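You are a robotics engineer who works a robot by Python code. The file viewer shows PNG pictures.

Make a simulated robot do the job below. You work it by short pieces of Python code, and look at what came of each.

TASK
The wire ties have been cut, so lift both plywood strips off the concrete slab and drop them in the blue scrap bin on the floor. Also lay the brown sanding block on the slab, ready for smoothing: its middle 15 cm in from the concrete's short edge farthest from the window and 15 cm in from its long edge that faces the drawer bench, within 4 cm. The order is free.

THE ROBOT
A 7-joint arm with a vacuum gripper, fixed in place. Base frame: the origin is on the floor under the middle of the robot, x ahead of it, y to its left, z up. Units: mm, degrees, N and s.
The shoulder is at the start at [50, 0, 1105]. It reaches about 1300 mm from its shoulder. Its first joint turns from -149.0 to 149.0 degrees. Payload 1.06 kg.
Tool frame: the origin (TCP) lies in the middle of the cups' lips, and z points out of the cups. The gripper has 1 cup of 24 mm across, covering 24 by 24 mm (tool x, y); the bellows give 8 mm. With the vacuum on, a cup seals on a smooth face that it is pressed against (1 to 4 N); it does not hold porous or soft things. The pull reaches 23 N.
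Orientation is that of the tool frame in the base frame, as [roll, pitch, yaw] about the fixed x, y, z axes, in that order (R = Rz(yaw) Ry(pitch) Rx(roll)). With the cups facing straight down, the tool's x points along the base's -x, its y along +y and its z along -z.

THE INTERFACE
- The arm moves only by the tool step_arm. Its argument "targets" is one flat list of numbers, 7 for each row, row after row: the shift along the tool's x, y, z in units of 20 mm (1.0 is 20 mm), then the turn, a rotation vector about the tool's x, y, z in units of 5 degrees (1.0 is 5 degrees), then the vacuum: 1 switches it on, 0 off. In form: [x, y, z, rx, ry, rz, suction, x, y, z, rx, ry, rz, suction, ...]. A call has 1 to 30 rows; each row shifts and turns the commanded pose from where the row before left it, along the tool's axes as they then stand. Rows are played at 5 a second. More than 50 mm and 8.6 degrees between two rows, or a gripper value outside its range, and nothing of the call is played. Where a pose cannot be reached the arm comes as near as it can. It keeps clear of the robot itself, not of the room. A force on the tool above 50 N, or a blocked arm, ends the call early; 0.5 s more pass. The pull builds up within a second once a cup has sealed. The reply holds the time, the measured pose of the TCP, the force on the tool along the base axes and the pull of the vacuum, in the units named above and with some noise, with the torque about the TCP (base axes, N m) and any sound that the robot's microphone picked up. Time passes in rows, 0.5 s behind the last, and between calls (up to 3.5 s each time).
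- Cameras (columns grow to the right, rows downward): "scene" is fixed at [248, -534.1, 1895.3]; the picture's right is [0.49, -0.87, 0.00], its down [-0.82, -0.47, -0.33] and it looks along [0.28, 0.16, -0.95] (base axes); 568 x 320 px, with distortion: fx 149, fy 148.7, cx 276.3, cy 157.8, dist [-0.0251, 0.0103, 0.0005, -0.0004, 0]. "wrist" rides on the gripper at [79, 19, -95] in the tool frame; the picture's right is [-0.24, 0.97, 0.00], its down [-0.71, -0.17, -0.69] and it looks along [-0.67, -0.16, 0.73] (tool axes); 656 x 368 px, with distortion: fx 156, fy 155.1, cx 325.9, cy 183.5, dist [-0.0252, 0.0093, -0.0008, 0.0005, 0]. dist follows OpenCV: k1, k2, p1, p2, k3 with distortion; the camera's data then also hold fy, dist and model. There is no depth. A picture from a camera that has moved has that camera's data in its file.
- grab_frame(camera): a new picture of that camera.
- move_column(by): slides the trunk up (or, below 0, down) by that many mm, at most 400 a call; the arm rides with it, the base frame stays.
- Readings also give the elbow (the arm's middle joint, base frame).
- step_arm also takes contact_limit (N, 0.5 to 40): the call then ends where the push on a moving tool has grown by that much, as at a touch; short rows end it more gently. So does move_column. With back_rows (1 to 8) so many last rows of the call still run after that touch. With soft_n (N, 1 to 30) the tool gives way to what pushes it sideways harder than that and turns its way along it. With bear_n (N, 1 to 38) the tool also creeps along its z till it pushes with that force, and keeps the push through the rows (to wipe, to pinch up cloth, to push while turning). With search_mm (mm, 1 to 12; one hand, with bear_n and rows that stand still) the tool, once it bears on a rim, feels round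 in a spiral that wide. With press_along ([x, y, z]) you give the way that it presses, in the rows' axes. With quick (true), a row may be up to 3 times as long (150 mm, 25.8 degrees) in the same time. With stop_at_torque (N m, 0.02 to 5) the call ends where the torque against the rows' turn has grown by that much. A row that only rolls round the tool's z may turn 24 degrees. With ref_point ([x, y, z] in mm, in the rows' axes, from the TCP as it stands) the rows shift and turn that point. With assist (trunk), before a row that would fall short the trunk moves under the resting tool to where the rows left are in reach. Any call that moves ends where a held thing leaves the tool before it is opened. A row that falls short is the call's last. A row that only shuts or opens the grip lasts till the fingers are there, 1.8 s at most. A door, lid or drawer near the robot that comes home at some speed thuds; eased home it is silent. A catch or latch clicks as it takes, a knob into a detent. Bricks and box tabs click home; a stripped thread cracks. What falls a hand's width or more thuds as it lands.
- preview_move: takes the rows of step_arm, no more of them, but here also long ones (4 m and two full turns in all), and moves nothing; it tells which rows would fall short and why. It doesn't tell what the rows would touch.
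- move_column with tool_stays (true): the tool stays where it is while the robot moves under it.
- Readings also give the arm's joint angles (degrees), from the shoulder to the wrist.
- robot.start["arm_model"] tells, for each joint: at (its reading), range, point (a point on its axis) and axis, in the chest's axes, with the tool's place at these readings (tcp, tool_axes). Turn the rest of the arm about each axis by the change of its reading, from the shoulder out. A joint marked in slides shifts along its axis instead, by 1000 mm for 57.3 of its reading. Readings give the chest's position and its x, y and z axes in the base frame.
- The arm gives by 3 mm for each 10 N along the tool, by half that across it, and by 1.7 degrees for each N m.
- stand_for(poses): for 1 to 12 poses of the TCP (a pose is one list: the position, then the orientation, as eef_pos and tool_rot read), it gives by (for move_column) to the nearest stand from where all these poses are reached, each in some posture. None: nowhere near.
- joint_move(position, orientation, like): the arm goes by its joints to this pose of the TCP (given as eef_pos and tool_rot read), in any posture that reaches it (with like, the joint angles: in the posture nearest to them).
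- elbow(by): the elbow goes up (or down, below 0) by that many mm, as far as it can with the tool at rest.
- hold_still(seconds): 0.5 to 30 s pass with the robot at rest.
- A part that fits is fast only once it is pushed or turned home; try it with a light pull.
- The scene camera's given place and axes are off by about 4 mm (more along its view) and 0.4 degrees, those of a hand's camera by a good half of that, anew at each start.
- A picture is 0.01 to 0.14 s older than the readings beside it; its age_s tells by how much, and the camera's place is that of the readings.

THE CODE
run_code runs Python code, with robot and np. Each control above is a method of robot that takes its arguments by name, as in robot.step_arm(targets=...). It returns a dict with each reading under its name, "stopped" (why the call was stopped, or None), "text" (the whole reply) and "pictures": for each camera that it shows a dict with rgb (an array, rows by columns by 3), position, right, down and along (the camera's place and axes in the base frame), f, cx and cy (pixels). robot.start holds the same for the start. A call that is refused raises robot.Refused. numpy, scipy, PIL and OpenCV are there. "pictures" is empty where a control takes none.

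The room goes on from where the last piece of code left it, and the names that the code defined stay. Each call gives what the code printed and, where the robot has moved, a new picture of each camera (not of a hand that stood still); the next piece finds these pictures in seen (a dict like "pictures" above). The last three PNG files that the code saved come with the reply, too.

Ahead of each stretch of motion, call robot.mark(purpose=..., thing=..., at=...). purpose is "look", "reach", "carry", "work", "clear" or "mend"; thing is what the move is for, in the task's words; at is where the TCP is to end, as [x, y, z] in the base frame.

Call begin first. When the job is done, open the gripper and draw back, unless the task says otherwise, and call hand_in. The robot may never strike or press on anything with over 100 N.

Request:
begin()

```text
The code runs in /workdir/runs/start0.
t: 0.0
eef_pos: [777.1, 20.0, 1067.6]
tool_rot: [-179.9, 0.0, 180.0]
force: [-1.0, -0.3, 0.6]
wrist_torque: [0.03, -0.03, 0.0]
pull: 0.1
joint angles: [-1.6, 102.0, 6.6, 8.5, 0.0, -102.0, 1.6]
elbow: [678.1, 15.5, 1239.7]
trunk travel left (down, up): [-600.0, 110.0]
chest position: [0.4, -1.3, 1104.6]
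chest axes: [[1.0, 0.0, 0.0], [0.0, 1.0, -0.0001], [0.0, 0.0001, 1.0]]
at 0 s; pictures: scene, wrist
```

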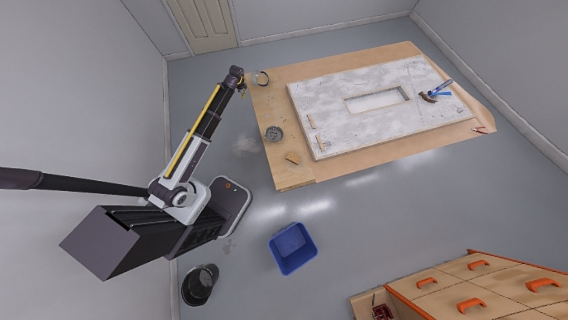

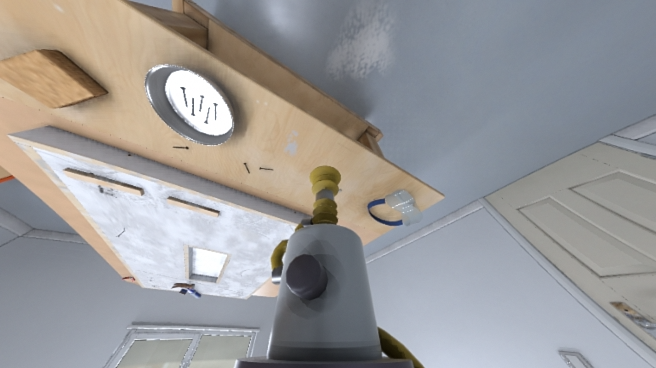

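```python
from PIL import Image
import cv2
print(robot.start.keys())
for k,v in robot.start.items():
    if k!='pictures': print(k, v)
P=robot.start['pictures']
for c in P:
    print(c,{k:v for k,v in P[c].items() if k!='rgb'})
def save(rgb,name,box=None,s=3):
    im=Image.fromarray(np.asarray(rgb).astype(np.uint8))
    if box: im=im.crop(box)
    im=im.resize((int(im.width*s),int(im.height*s)),Image.BICUBIC); im.save(name)
save(P['scene']['rgb'],'s.png',s=3)
save(P['scene']['rgb'],'s2.png',(230,30,510,210),s=6)
save(P['wrist']['rgb'],'w.png',s=2.6)
```

```text
dict_keys(['stopped', 'text', 't', 'eef_pos', 'tool_rot', 'force', 'wrist_torque', 'pull', 'joint angles', 'elbow', 'trunk travel left (down, up)', 'chest position', 'chest axes', 'pictures', 'arm_model'])
stopped None
text t: 0.0
eef_pos: [777.1, 20.0, 1067.6]
tool_rot: [-179.9, 0.0, 180.0]
force: [-1.0, -0.3, 0.6]
wrist_torque: [0.03, -0.03, 0.0]
pull: 0.1
joint angles: [-1.6, 102.0, 6.6, 8.5, 0.0, -102.0, 1.6]
elbow: [678.1, 15.5, 1239.7]
trunk travel left (down, up): [-600.0, 110.0]
chest position: [0.4, -1.3, 1104.6]
chest axes: [[1.0, 0.0, 0.0], [0.0, 1.0, -0.0001], [0.0, 0.0001, 1.0]]
t 0.0
eef_pos [777.1, 20.0, 1067.6]
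tool_rot [-179.9, 0.0, 180.0]
force [-1.0, -0.3, 0.6]
wrist_torque [0.03, -0.03, 0.0]
pull 0.1
joint angles [-1.6, 102.0, 6.6, 8.5, 0.0, -102.0, 1.6]
elbow [678.1, 15.5, 1239.7]
trunk travel left (down, up) [-600.0, 110.0]
chest position [0.4, -1.3, 1104.6]
chest axes [[1.0, 0.0, 0.0], [0.0, 1.0, -0.0001], [0.0, 0.0001, 1.0]]
arm_model {'at': [-1.57, 102.02, 6.65, 8.47, 0.0, -102.02, 1.56], 'range': [[-147.0, 147.0], [38.0, 138.0], [0.0, 18.0], [0.0, 18.0], [-164.0, 164.0], [-115.0, 115.0], [-172.0, 172.0]], 'point': [[50.0, -0.1, -129.9], [50.0, -0.1, 0.1], [515.3, 12.7, 99.2], [679.4, 17.2, 134.2], [679.4, 17.2, 134.2], [777.2, 19.8, 155.0], [777.2, 19.8, 90.0]], 'axis': [[0.0, 0.0001, -1.0], [0.0273, -0.9996, -0.0001], [0.9777, 0.0267, 0.2083], [0.9777, 0.0267, 0.2083], [0.9777, 0.0267, 0.2083], [0.0273, -0.9996, 0.0], [0.0001, 0.0, -1.0]], 'slides': [False, False, True, True, False, False, False], 'tcp': [777.2, 19.8, -38.0], 'tool_axes': [[-1.0, 0.0, -0.0001], [0.0, 1.0, 0.0], [0.0001, 0.0, -1.0]]}
scene {'position': array([ 248. , -534.1, 1895.3]), 'right': array([ 0.4937, -0.8696,  0.    ]), 'down': array([-0.8221, -0.4667, -0.3262]), 'along': array([ 0.2837,  0.1611, -0.9453]), 'f': 149.0, 'cx': 276.3, 'cy': 157.8, 'fy': 148.7, 'dist': array([-0.0251,  0.0103,  0.0005, -0.0004,  0.    ]), 'model': 'radial', 'age_s': 0.113}
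wrist {'position': array([ 698.6,   38.6, 1161.3]), 'right': array([ 2.363e-01,  9.717e-01, -8.000e-04]), 'down': array([ 0.7076, -0.1715,  0.6855]), 'along': array([ 0.666 , -0.1625, -0.728 ]), 'f': 156.0, 'cx': 325.9, 'cy': 183.5, 'fy': 155.1, 'dist': array([-0.0252,  0.0093, -0.0008,  0.0005,  0.    ]), 'model': 'radial', 'age_s': 0.119}
at 0 s; pictures: s.png, s2.png, w.png
```

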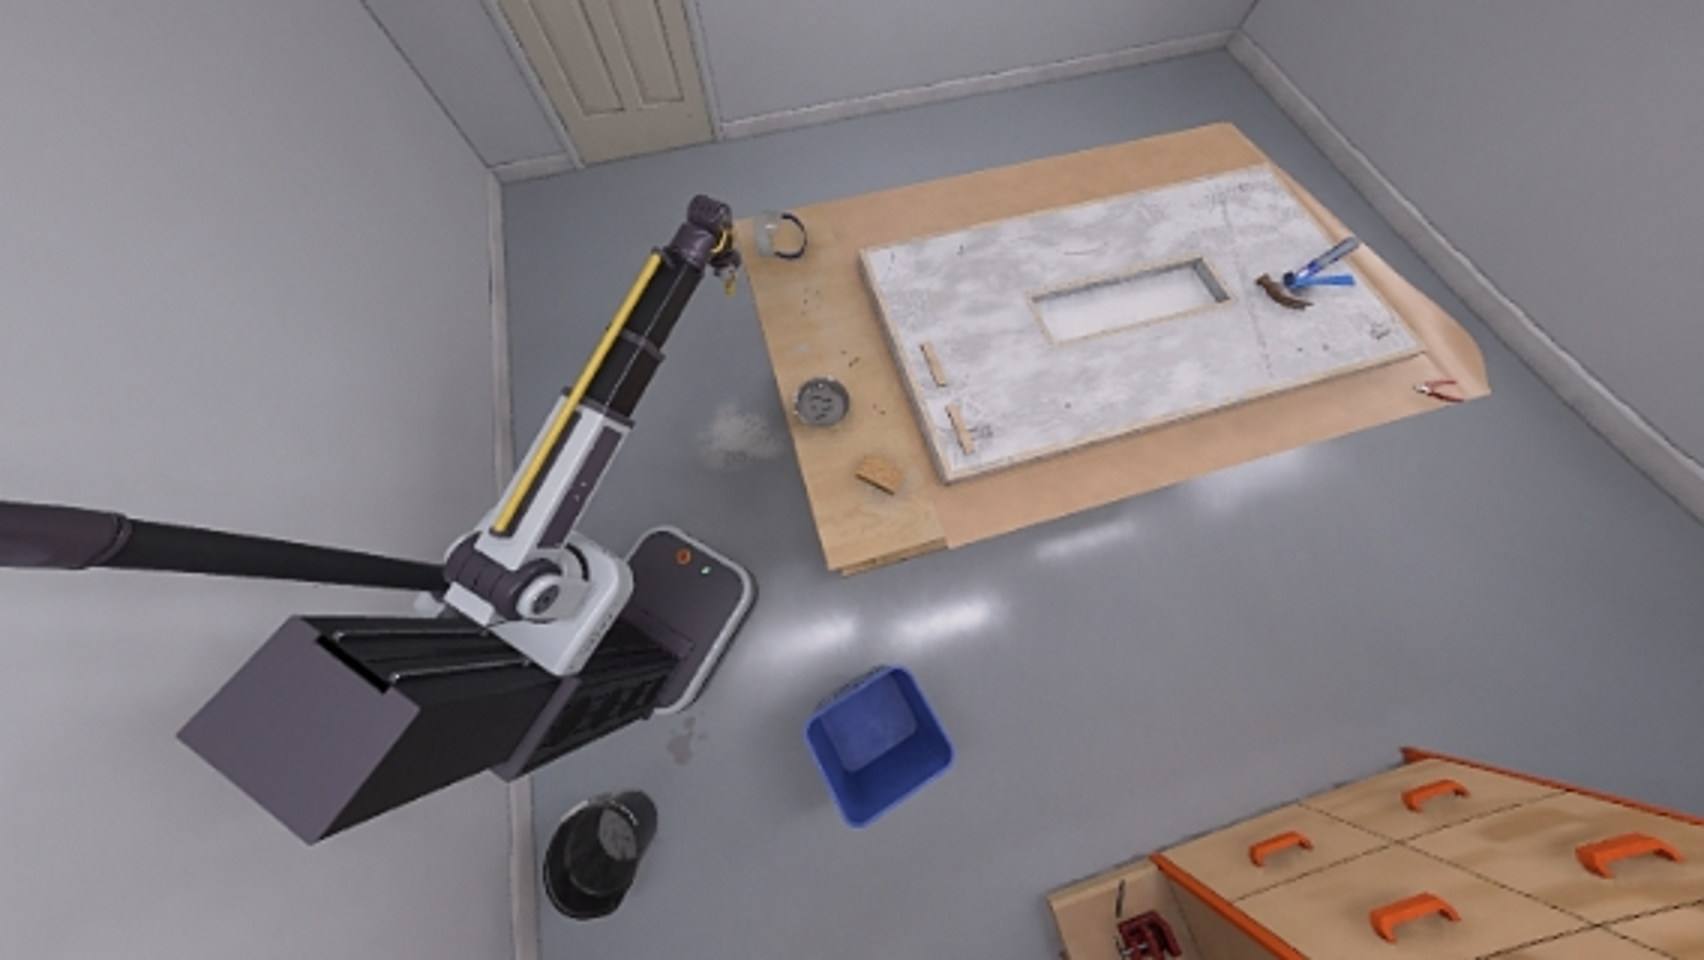

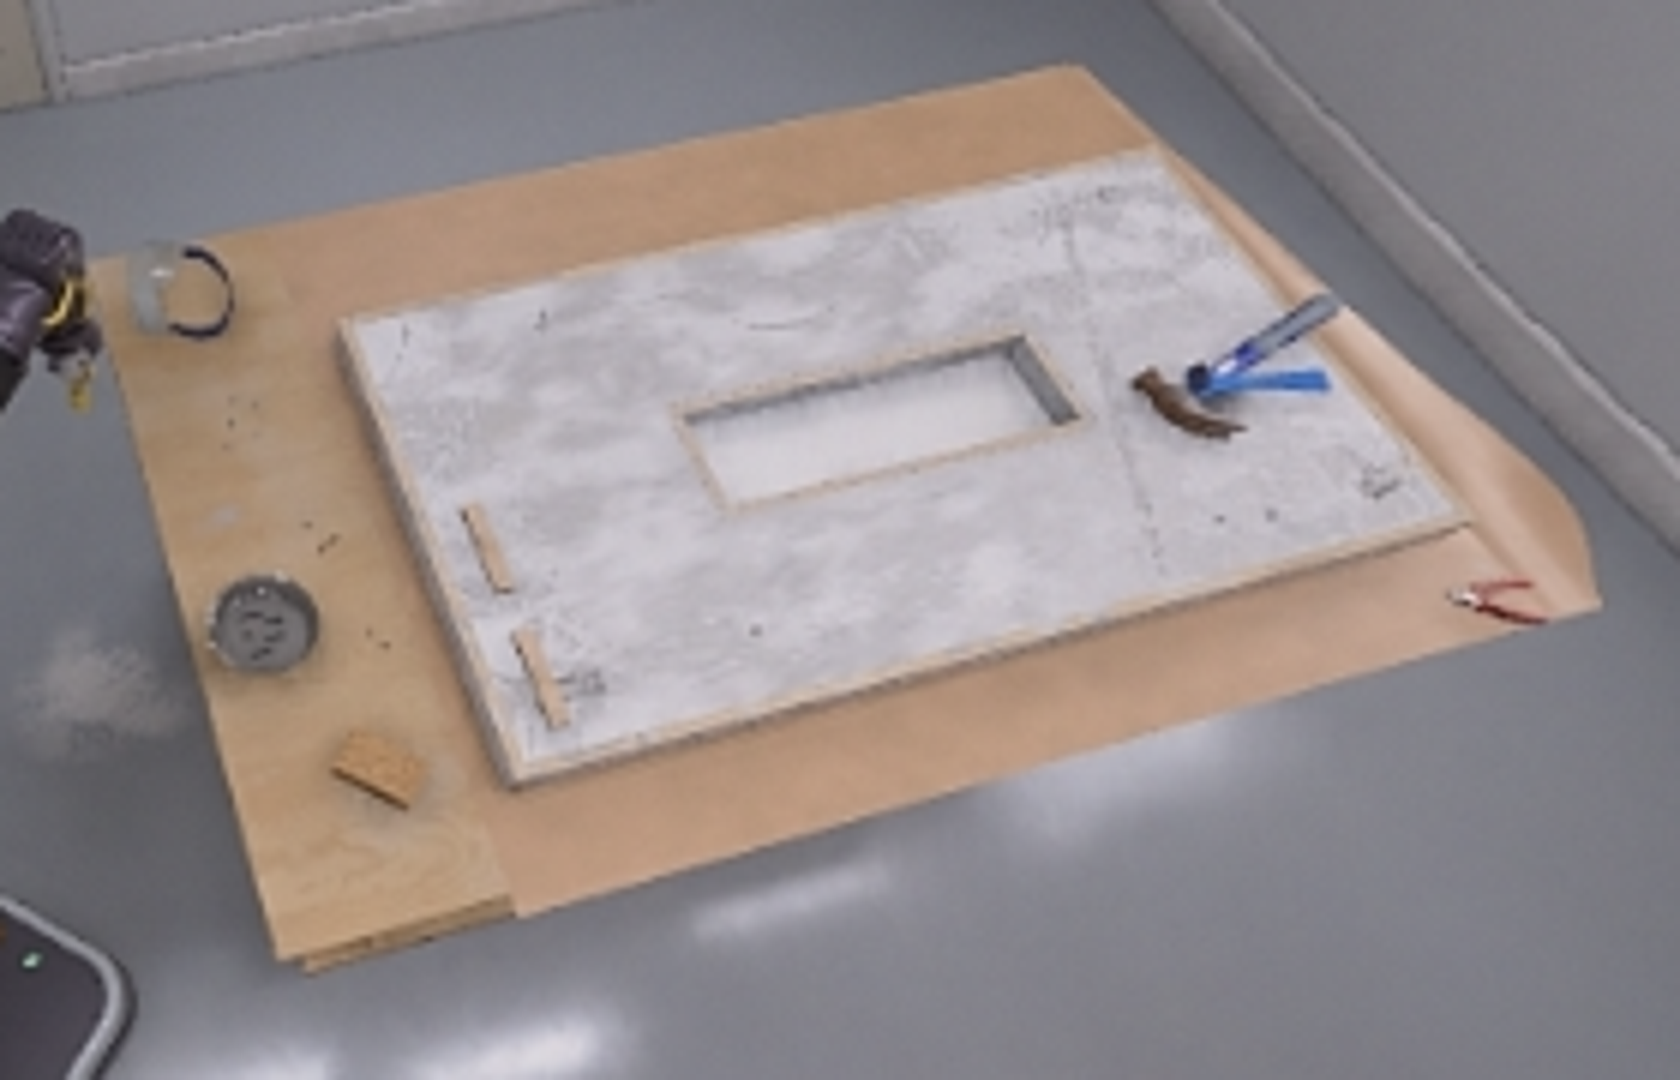

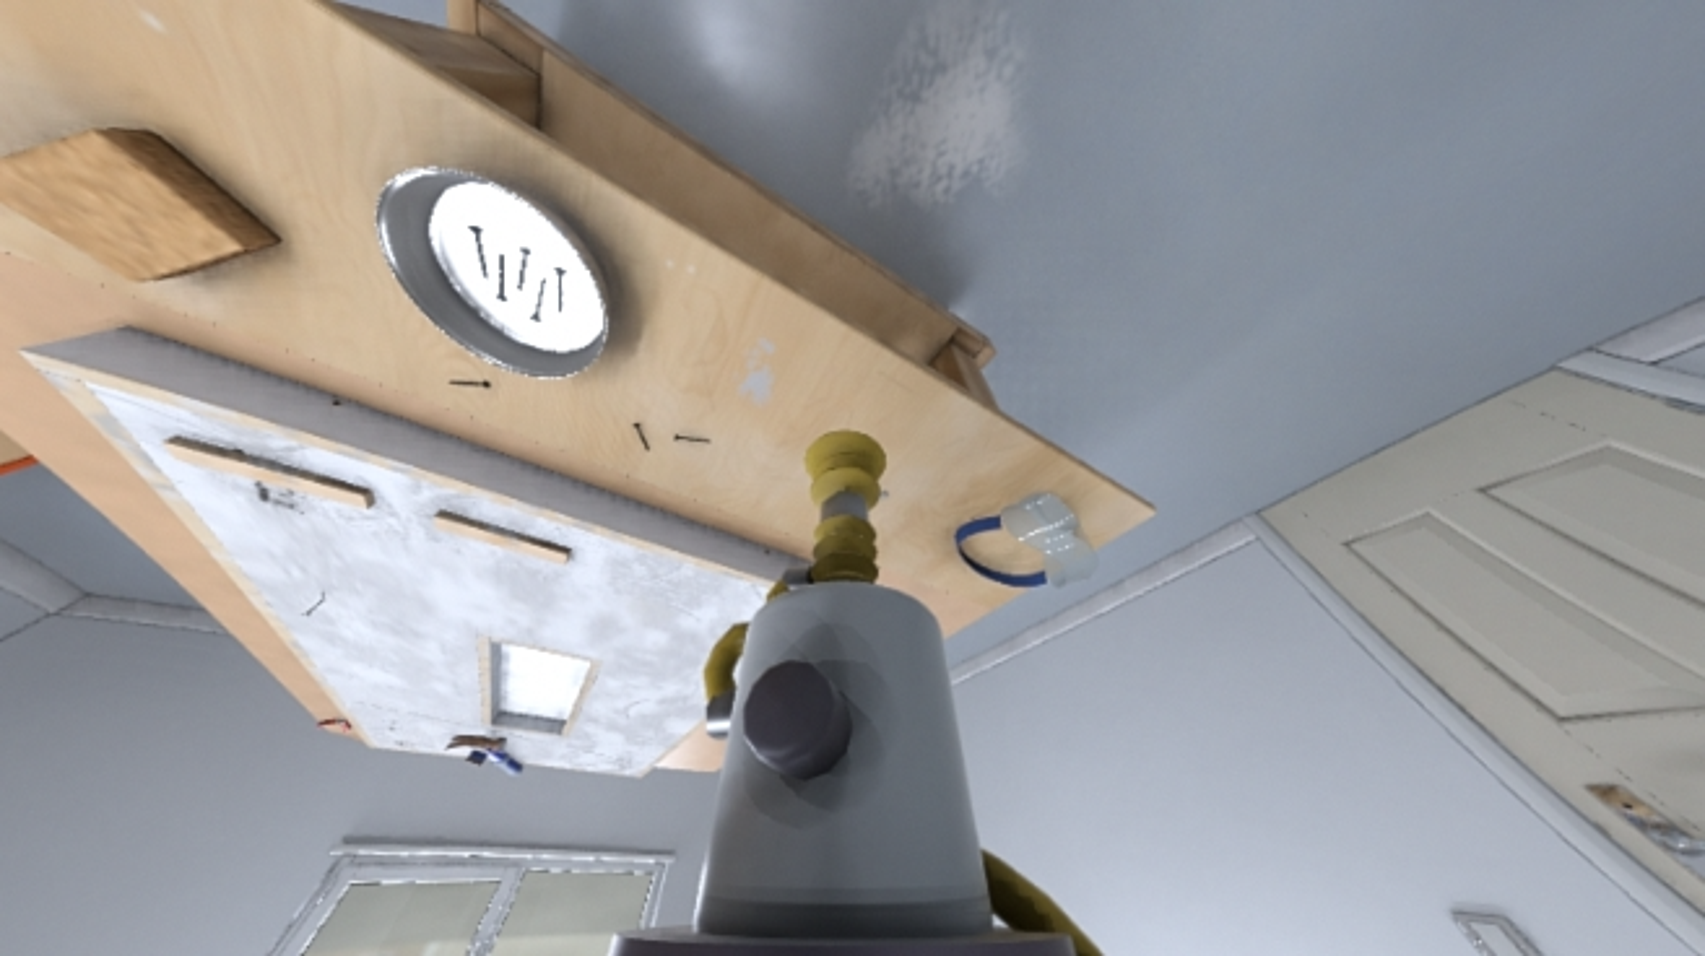

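```python
from scipy.spatial.transform import Rotation as Rot
def avg(cam,n=6):
    fr=[robot.grab_frame(camera=cam)['pictures'][cam] for _ in range(n)]
    d=dict(fr[-1]); d['rgb']=np.mean([f['rgb'].astype(float) for f in fr],0)
    for k in ['position','right','down','along']:
        d[k]=np.mean([f[k] for f in fr],0)
    return d
def Kd(c): return np.array([[c['f'],0,c['cx']],[0,c['fy'],c['cy']],[0,0,1]]),np.array(c['dist'],float)
def Rm(c): return np.array([c['right'],c['down'],c['along']]).T
def ray(c,uv):
    K,d=Kd(c)
    p=cv2.undistortPointsIter(np.array([[uv]],float),K,d,None,None,(3,100,1e-9))[0,0]
    v=Rm(c)@np.array([p[0],p[1],1]); return np.array(c['position'],float),v/np.linalg.norm(v)
def onz(c,uv,z):
    o,v=ray(c,uv); return o+v*(z-o[2])/v[2]
def proj(c,X):
    K,d=Kd(c); X=np.atleast_2d(np.array(X,float)); Xc=(X-c['position'])@Rm(c)
    return cv2.projectPoints(Xc,np.zeros(3),np.zeros(3),K,d)[0][:,0]
def tri(obs):
    A=np.zeros((3,3));b=np.zeros(3);rs=[ray(c,uv) for c,uv in obs]
    for o,v in rs:
        M=np.eye(3)-np.outer(v,v);A+=M;b+=M@o
    X=np.linalg.solve(A,b)
    return X,[np.linalg.norm(np.cross(X-o,v)) for o,v in rs]
from PIL import ImageDraw
def crop(c,name,box,s=10,pts=None,grid=10):
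    im=Image.fromarray(np.clip(c['rgb'],0,255).astype(np.uint8)).crop(box)
    im=im.resize((im.width*s,im.height*s),Image.BICUBIC); D=ImageDraw.Draw(im)
    for u in range((box[0]//grid+1)*grid,box[2],grid):
        x=(u-box[0]+.5)*s; D.line([x,0,x,8],fill='red'); D.text((x+2,8),str(u),fill='red')
    for v in range((box[1]//grid+1)*grid,box[3],grid):
        y=(v-box[1]+.5)*s; D.line([0,y,8,y],fill='red'); D.text((10,y-4),str(v),fill='red')
    if pts is not None:
        for u,v in pts:
            x=(u-box[0]+.5)*s;y=(v-box[1]+.5)*s; D.ellipse([x-3,y-3,x+3,y+3],outline='lime')
    im.save(name)
S0=avg('scene',8);W0=avg('wrist',8)
crop(S0,'a.png',(260,75,350,195),10)
crop(W0,'b.png',(0,30,140,210),7)
crop(W0,'c.png',(0,110,260,310),6)
```

```text
at 0 s; pictures: a.png, b.png, c.png
```

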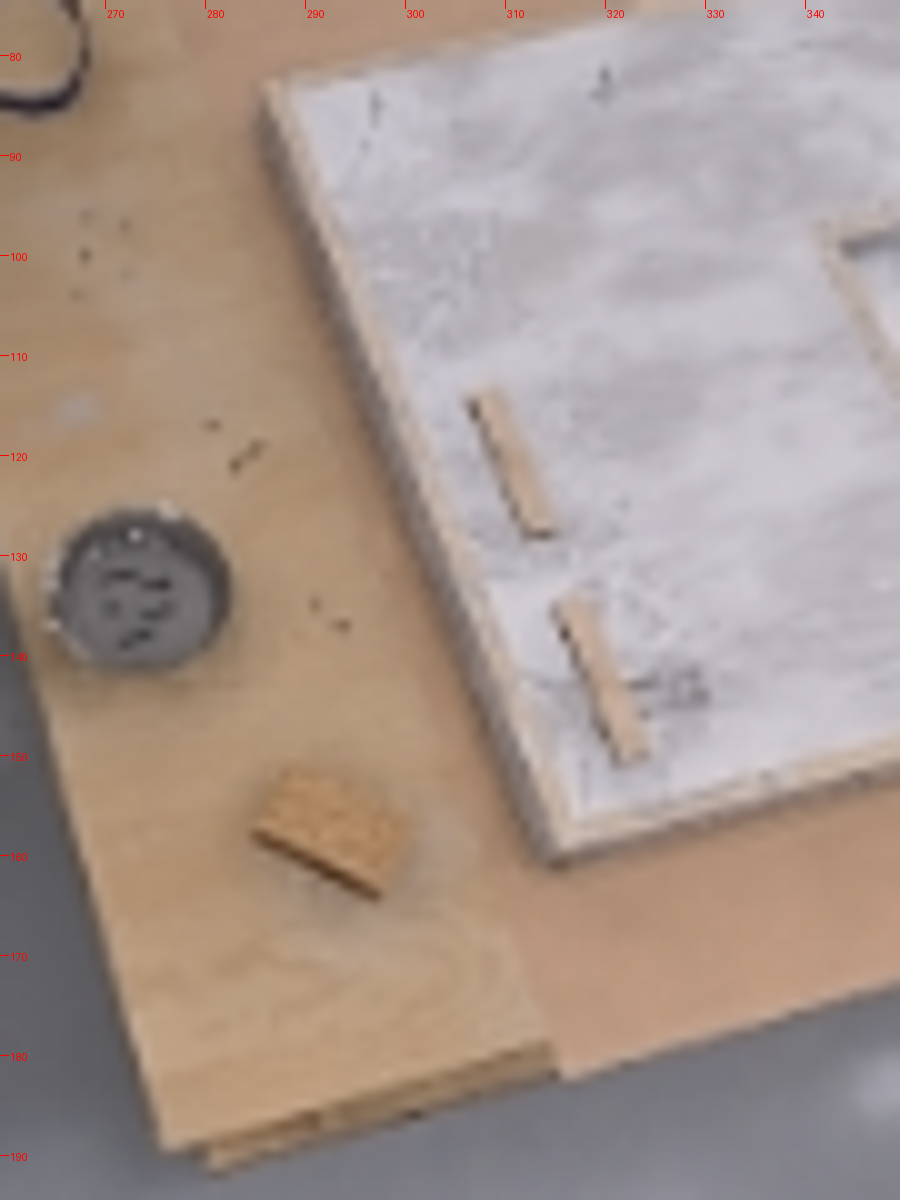

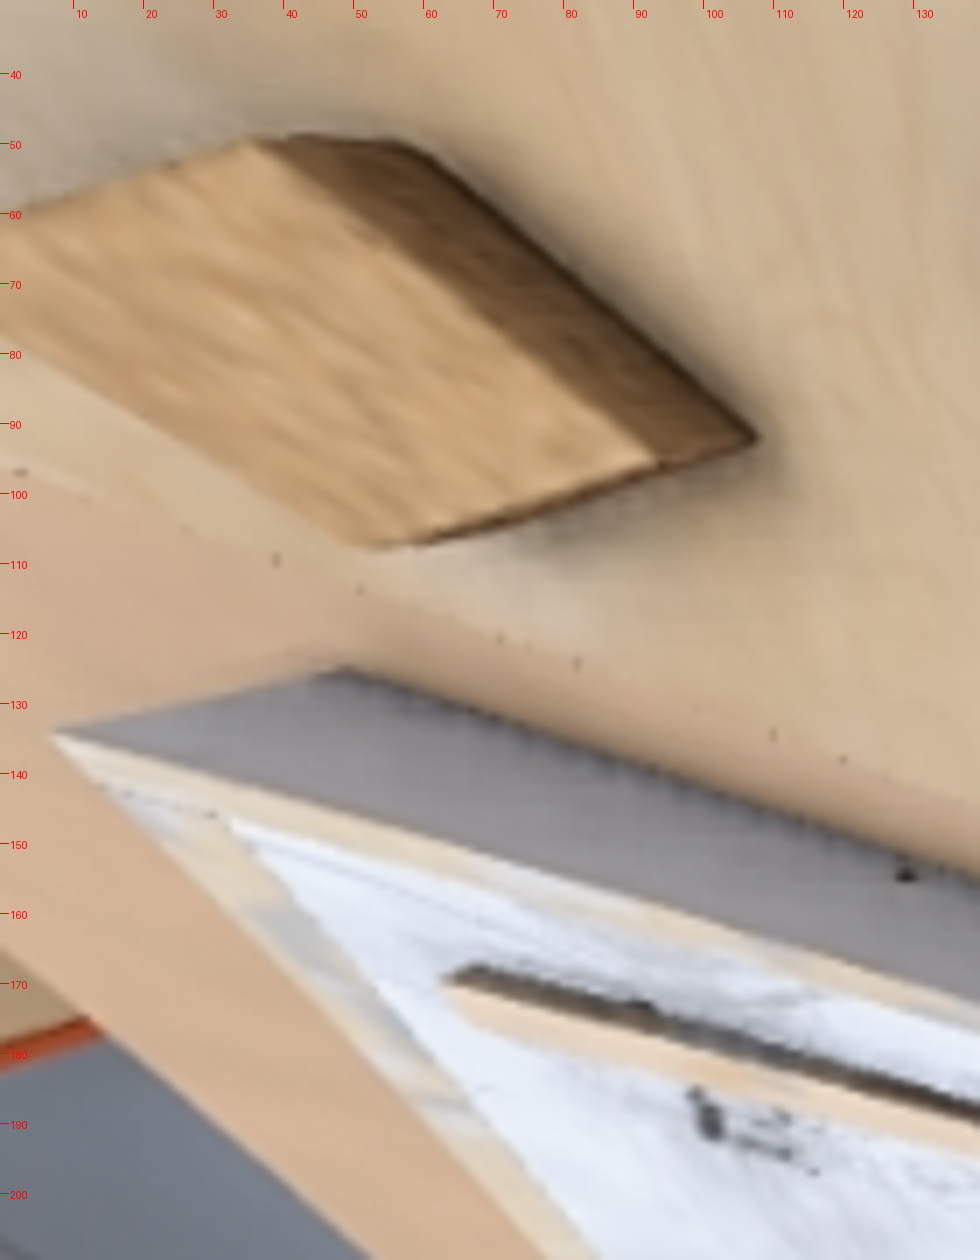

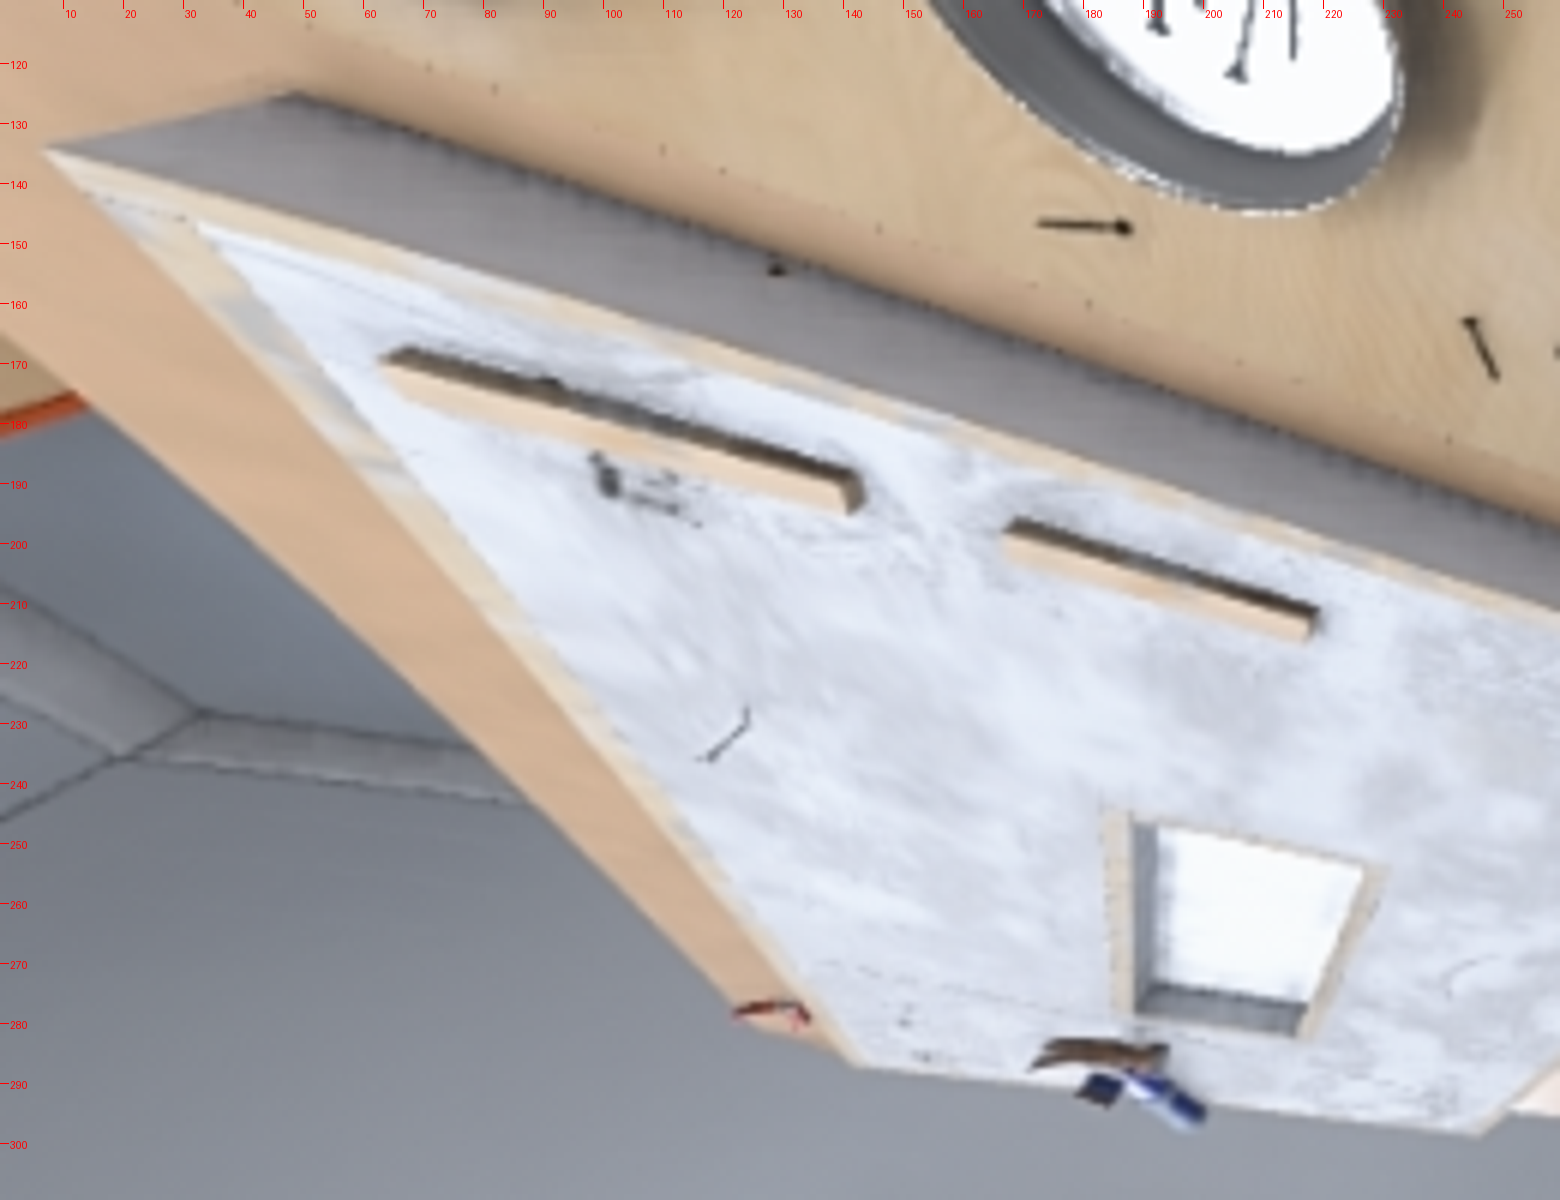

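```python
np.set_printoptions(precision=1,suppress=True)
pairs={'form corner':((315.3,159.3),(6.5,134.3)),
'conc corner':((316.5,156.3),(32,146.5)),
'A end near':((321.3,150.6),(62.5,169.5)),
'A end far':((324.3,149.7),(67.5,176)),
'A end2 near':((315.3,134.5),(139,189.5)),
'A end2 far':((318.3,133.5),(140.5,195)),
'B end near':((312.3,127.8),(166.5,198.5)),
'B end far':((315,126.8),(168,203.5)),
'B end2 near':((306.5,113.7),(217.5,212.5)),
'B end2 far':((309,113),(217,216.5)),
'hole c1':((341.3,97.2),(230.5,254)),
'hole c2':((351,115.5),(183,244)),
'blk1':((284.7,156.8),(35,49.5)),
'blk2':((288.5,150.8),(93,95)),
'blk3':((300.7,156.8),(52,108)),
'screw':((293.7,137),(172.5,146.5)),
'screwb':((291,134.7),(187,147.3)),
'farcorner':((475,117),(142,287)),
'farcorner2':((423,54),(246,298.5)),
}
for k,(a,b) in pairs.items():
    X,e=tri([(S0,a),(W0,b)]); print(k,X,np.round(e,1))
crop(S0,'a.png',(255,210,330,285),12)
crop(S0,'b.png',(330,35,510,150),8)
```

```text
form corner [ 692.9 -612.9  859.1] [2.4 2.4]
conc corner [ 718.8 -610.8  859.9] [2.8 2.8]
A end near [ 772.8 -622.2  869.1] [2.1 2.1]
A end far [ 789.7 -638.7  869.7] [1.7 1.7]
A end2 near [ 868.9 -527.   870.2] [1. 1.]
A end2 far [ 886.7 -543.6  871.8] [1.5 1.5]
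B end near [ 912.  -481.9  872.6] [1.1 1.1]
B end far [ 930.2 -496.6  873.6] [1.2 1.2]
B end2 near [1005.4 -385.8  872.9] [0.5 0.5]
B end2 far [1021.5 -400.6  874.1] [0.1 0.1]
hole c1 [1312.4 -572.4  864.2] [1.6 1.6]
hole c2 [1178.2 -709.5  863.2] [1.5 1.5]
blk1 [ 608.8 -405.6  833.3] [3.8 3.8]
blk2 [ 667.6 -407.2  831.5] [4.4 4.4]
blk3 [ 669.8 -510.6  831.2] [4. 4.]
screw [ 797.5 -384.4  815.2] [1.2 1.2]
screwb [ 808.7 -355.   810.4] [2.2 2.2]
farcorner [ 1676.7 -1601.5   863.6] [2.8 2.8]
farcorner2 [ 2207.1 -1078.8   867.5] [1.2 1.2]
at 0 s; pictures: a.png, b.png
```

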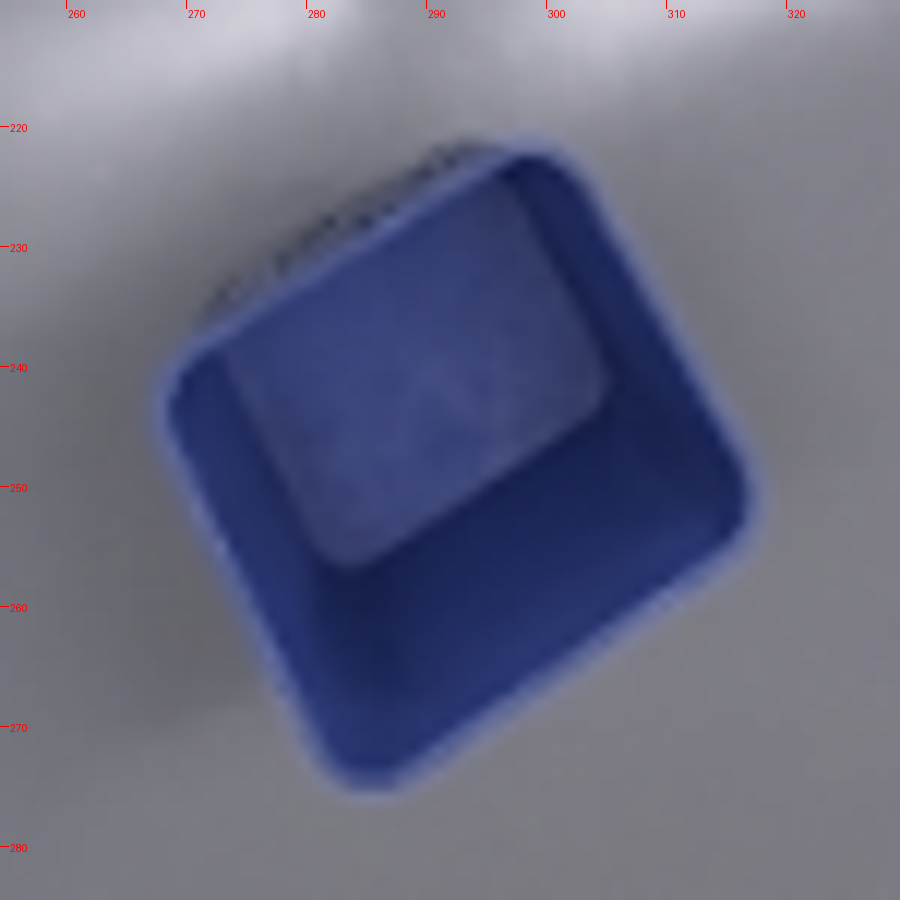

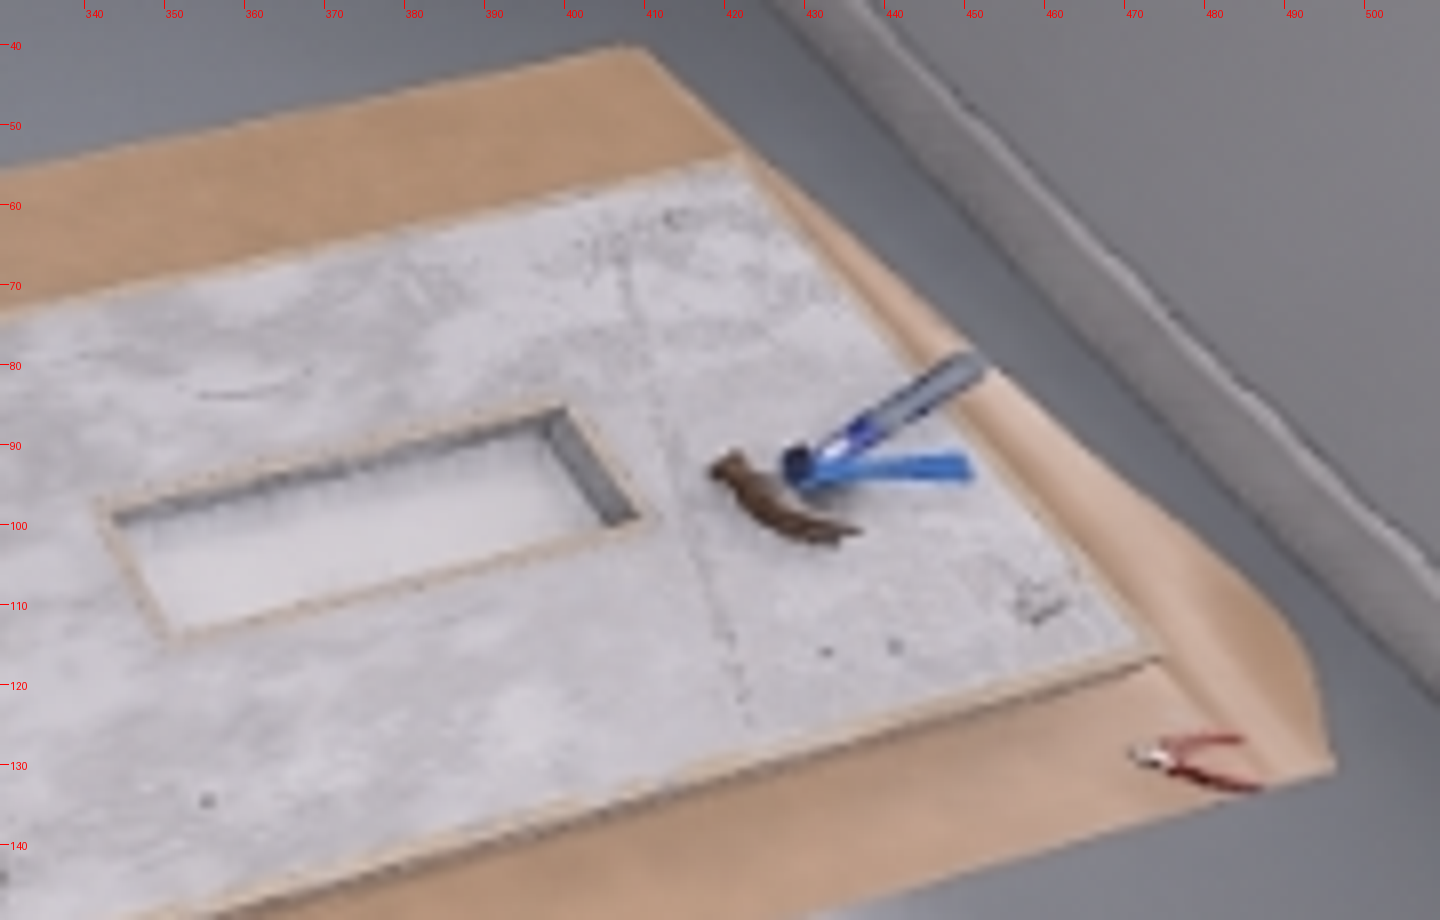

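```python
print('floor corners',[onz(S0,p,5) for p in [(281.8,258.6),(306.5,242.3),(294.5,221.5)]])
for z in (200,250,300,350):
    R=np.array([onz(S0,p,z) for p in [(265.8,240.5),(300.3,218.8),(319.5,253),(283.8,278.8)]])
    print(z,R.mean(0),R[:,:2].tolist().__repr__()[:0],np.round(R[:,:2]).tolist())
print('window dir',ray(W0,(195,345))[1])
print('bench foot',onz(S0,(386,286),0),onz(S0,(468,250),0))
print('table corners',onz(S0,(275.8,189.3),808),onz(S0,(245,73),808),onz(W0,(444,196.5),808))
# slab edges from the wrist picture
for p in [(32,146.5),(66,187),(84,210),(119,174),(196,197),(140,283)]: print(p,onz(W0,p,862))

def Rtool(yaw): # cups down; yaw 0 = start orientation
    return Rot.from_euler('z',yaw,degrees=True)*Rot.from_euler('xyz',[180,0,180],degrees=True)
def pose(r): return np.array(r['eef_pos'],float),Rot.from_euler('xyz',r['tool_rot'],degrees=True)
def rows_from(p0,R0,poses,suc):
    out=[];p=p0.copy();R=R0
    for i,(q,Q) in enumerate(poses):
        s=suc[i] if hasattr(suc,'__len__') else suc
        out+=list(R.inv().apply(q-p)/20)+list((R.inv()*Q).as_rotvec(degrees=True)/5)+[s]
        p=q;R=Q
    return [float(x) for x in out]
from scipy.special import comb
from scipy.spatial.transform import Slerp
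def bez(ctrl,n=400):
    C=np.array(ctrl,float);m=len(C)-1;t=np.linspace(0,1,n)[:,None]
    return sum(comb(m,i)*t**i*(1-t)**(m-i)*C[i] for i in range(m+1))
def sample(curve,R0,R1,vmax=46,acc=14,rspan=(0,1)):
    L=np.r_[0,np.cumsum(np.linalg.norm(np.diff(curve,axis=0),axis=1))]
    ang=np.degrees((R0.inv()*R1).magnitude())
    for n in range(2,200):
        v=np.minimum(np.minimum((np.arange(n)+.7)*acc,(np.arange(n)[::-1]+.7)*acc),vmax)
        if v.sum()>=L[-1] and v.max()/v.sum()*ang/(rspan[1]-rspan[0])<8: break
    f=np.cumsum(v)/v.sum(); sl=Slerp([0,1],Rot.concatenate([R0,R1]))
    return [(np.array([np.interp(x*L[-1],L,curve[:,k]) for k in range(3)]),sl(float(np.clip((x-rspan[0])/(rspan[1]-rspan[0]),0,1)))) for x in f]
last=robot.start
def show(r): print(r['text'])
p0,R0=pose(last)
blk=np.array([639.3,-458.1,833])
ps=sample(bez([p0,[720,-250,1060],[645,-440,1000],blk+[0,0,65]]),R0,Rtool(-20))
rows=rows_from(p0,R0,ps,0);print(len(ps))
print(robot.preview_move(targets=rows)['text'])
def e(yaw): return [float(x) for x in Rtool(yaw).as_euler('xyz',degrees=True)]
print(robot.stand_for(poses=[[931,-611,890]+e(-65),[931,-611,960]+e(-65),[967,-441,872]+e(-65),[-80,-760,300]+e(-95)])['text'])
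```

```text
floor corners [array([-172.5, -842.4,    5. ]), array([  104.5, -1007.9,     5. ]), array([ 231.8, -789. ,    5. ])]
200 [  12.4 -854.3  200. ]  [[-70.0, -592.0], [287.0, -804.0], [97.0, -1114.0], [-265.0, -908.0]]
250 [  19.3 -844.9  250. ]  [[-60.0, -590.0], [286.0, -796.0], [102.0, -1097.0], [-250.0, -897.0]]
300 [  26.3 -835.4  300. ]  [[-51.0, -589.0], [285.0, -788.0], [106.0, -1079.0], [-235.0, -886.0]]
350 [  33.2 -826.   350. ]  [[-41.0, -587.0], [284.0, -780.0], [110.0, -1062.0], [-220.0, -875.0]]
window dir [ 0.7 -0.7  0. ]
bench foot [  146.4 -1916.3     0. ] [  926.8 -2610.9     0. ]
table corners [ 363.5 -464.4  808. ] [1183.9  346.6  808. ] [1176.8  337.2  808. ]
(32, 146.5) [ 721.3 -609.3  862. ]
(66, 187) [ 820.7 -715.   862. ]
(84, 210) [ 905.5 -804.7  862. ]
(119, 174) [ 817.1 -531.1  862. ]
(196, 197) [ 936.3 -410.1  862. ]
(140, 283) [ 1602.7 -1521.3   862. ]
15
every row is in reach
by: None
at 0 s; pictures: scene, wrist
```

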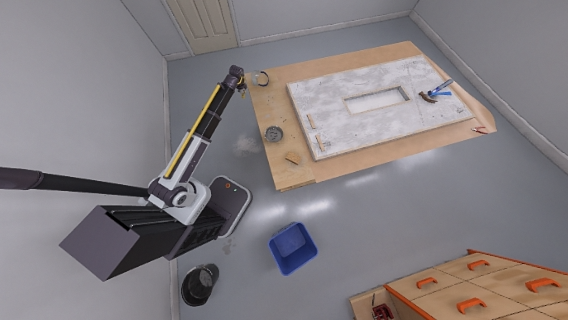

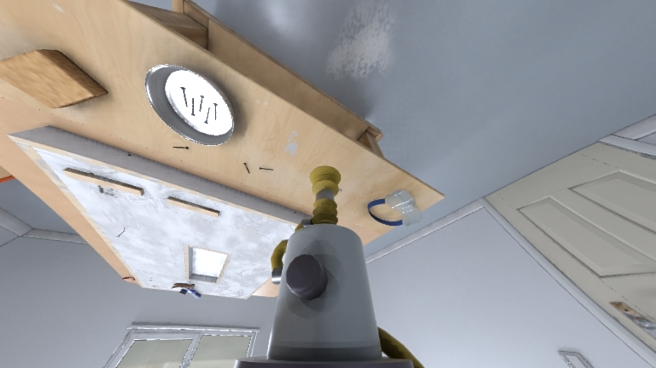

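```python
for P_ in [[931,-611,890]+e(-65),[931,-611,960]+e(-65),[967,-441,872]+e(-65),[830,-583,872]+e(-65),[30,-820,300]+e(-95),[30,-820,400]+e(-95),[30,-820,500]+e(-95),[30,-820,700]+e(-95),[639,-458,833]+e(-20)]:
    print(P_[:3],robot.stand_for(poses=[P_])['text'])
```

```text
[931, -611, 890] by: None
[931, -611, 960] by: None
[967, -441, 872] by: 0.0
[830, -583, 872] by: 0.0
[30, -820, 300] by: -300.0
[30, -820, 400] by: -200.0
[30, -820, 500] by: -100.0
[30, -820, 700] by: 0.0
[639, -458, 833] by: 0.0
at 0 s; pictures: scene, wrist
```

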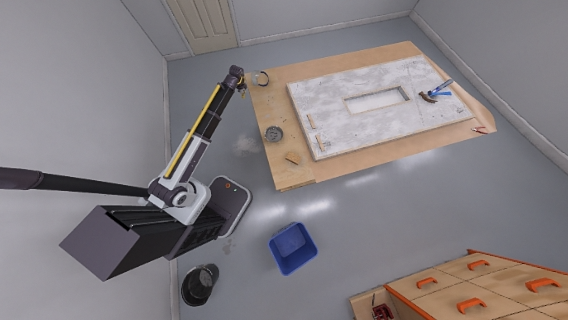

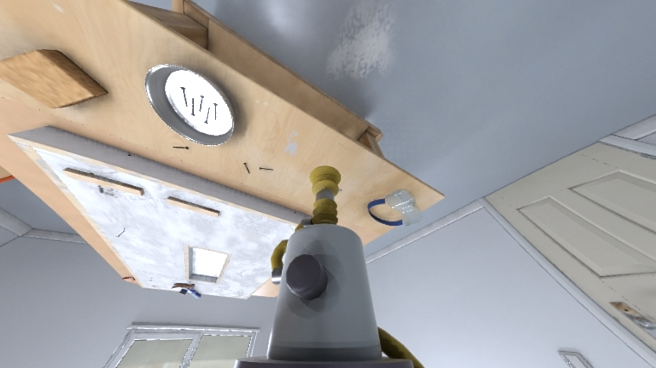

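```python
def pv(*pts):
    print(pts, '->',robot.preview_move(targets=rows_from(p0,R0,[(np.array(q[:3],float),Rtool(q[3])) for q in pts],0))['text'])
pv([931,-611,890,-65])
pv([931,-611,890,-35])
pv([931,-611,950,-65])
pv([915,-600,890,-65])
pv([900,-590,890,-65])
pv([500,-700,1000,-65],[30,-820,900,-95],[30,-820,500,-95])
pv([500,-700,1000,-65],[30,-820,900,-95],[30,-820,400,-95])
pv([500,-700,1000,-65],[30,-820,900,-95],[30,-820,300,-95])
```

```text
([931, -611, 890, -65],) -> every row is in reach
([931, -611, 890, -35],) -> every row is in reach
([931, -611, 950, -65],) -> every row is in reach
([915, -600, 890, -65],) -> every row is in reach
([900, -590, 890, -65],) -> every row is in reach
([500, -700, 1000, -65], [30, -820, 900, -95], [30, -820, 500, -95]) -> every row is in reach
([500, -700, 1000, -65], [30, -820, 900, -95], [30, -820, 400, -95]) -> every row is in reach
([500, -700, 1000, -65], [30, -820, 900, -95], [30, -820, 300, -95]) -> every row is in reach
at 0 s; pictures: scene, wrist
```

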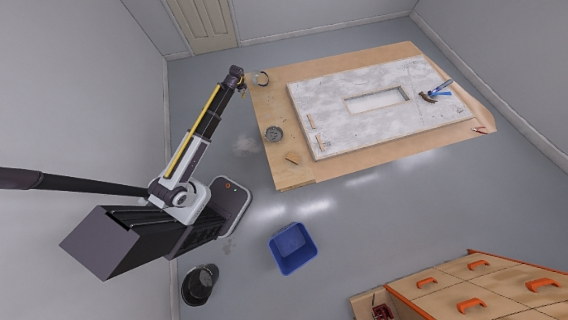

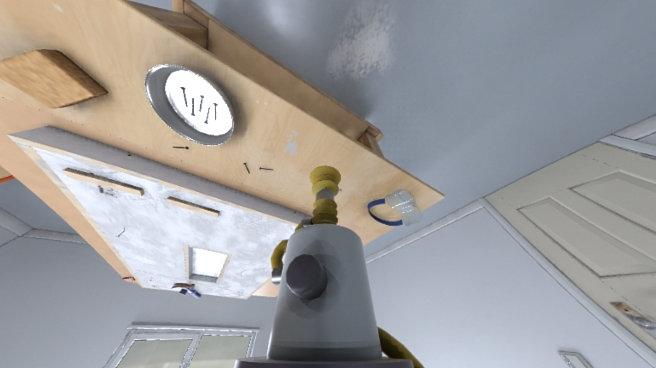

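```python
robot.mark(purpose='reach',thing='brown sanding block',at=[639,-458,833])
ps=sample(bez([p0,[720,-250,1060],[645,-440,1000],blk+[0,0,50]]),R0,Rtool(-15))
last=robot.step_arm(targets=rows_from(p0,R0,ps,0));show(last)
W1=avg('wrist',4)
crop(W1,'a.png',(0,0,656,368),3,grid=20,pts=proj(W1,[blk,[608.8,-405.6,833],[667.6,-407.2,833],[669.8,-510.6,833],last['eef_pos']]))
```

```text
t: 3.6
eef_pos: [638.3, -458.5, 880.0]
tool_rot: [179.7, -0.2, 165.1]
force: [-0.4, 0.9, 0.0]
wrist_torque: [-0.01, -0.01, -0.05]
pull: 0.1
joint angles: [37.9, 87.6, 6.9, 8.4, 0.1, -87.7, -23.1]
elbow: [562.6, -396.6, 1079.5]
joints allow a turn about the tool's z of: [190.0, -150.0]
trunk travel left (down, up): [-600.0, 110.0]
chest position: [0.4, -1.5, 1104.6]
chest axes: [[1.0, 0.0, 0.0], [0.0, 1.0, 0.0001], [0.0, -0.0001, 1.0]]
at 4 s; pictures: scene, wrist, a.png
```

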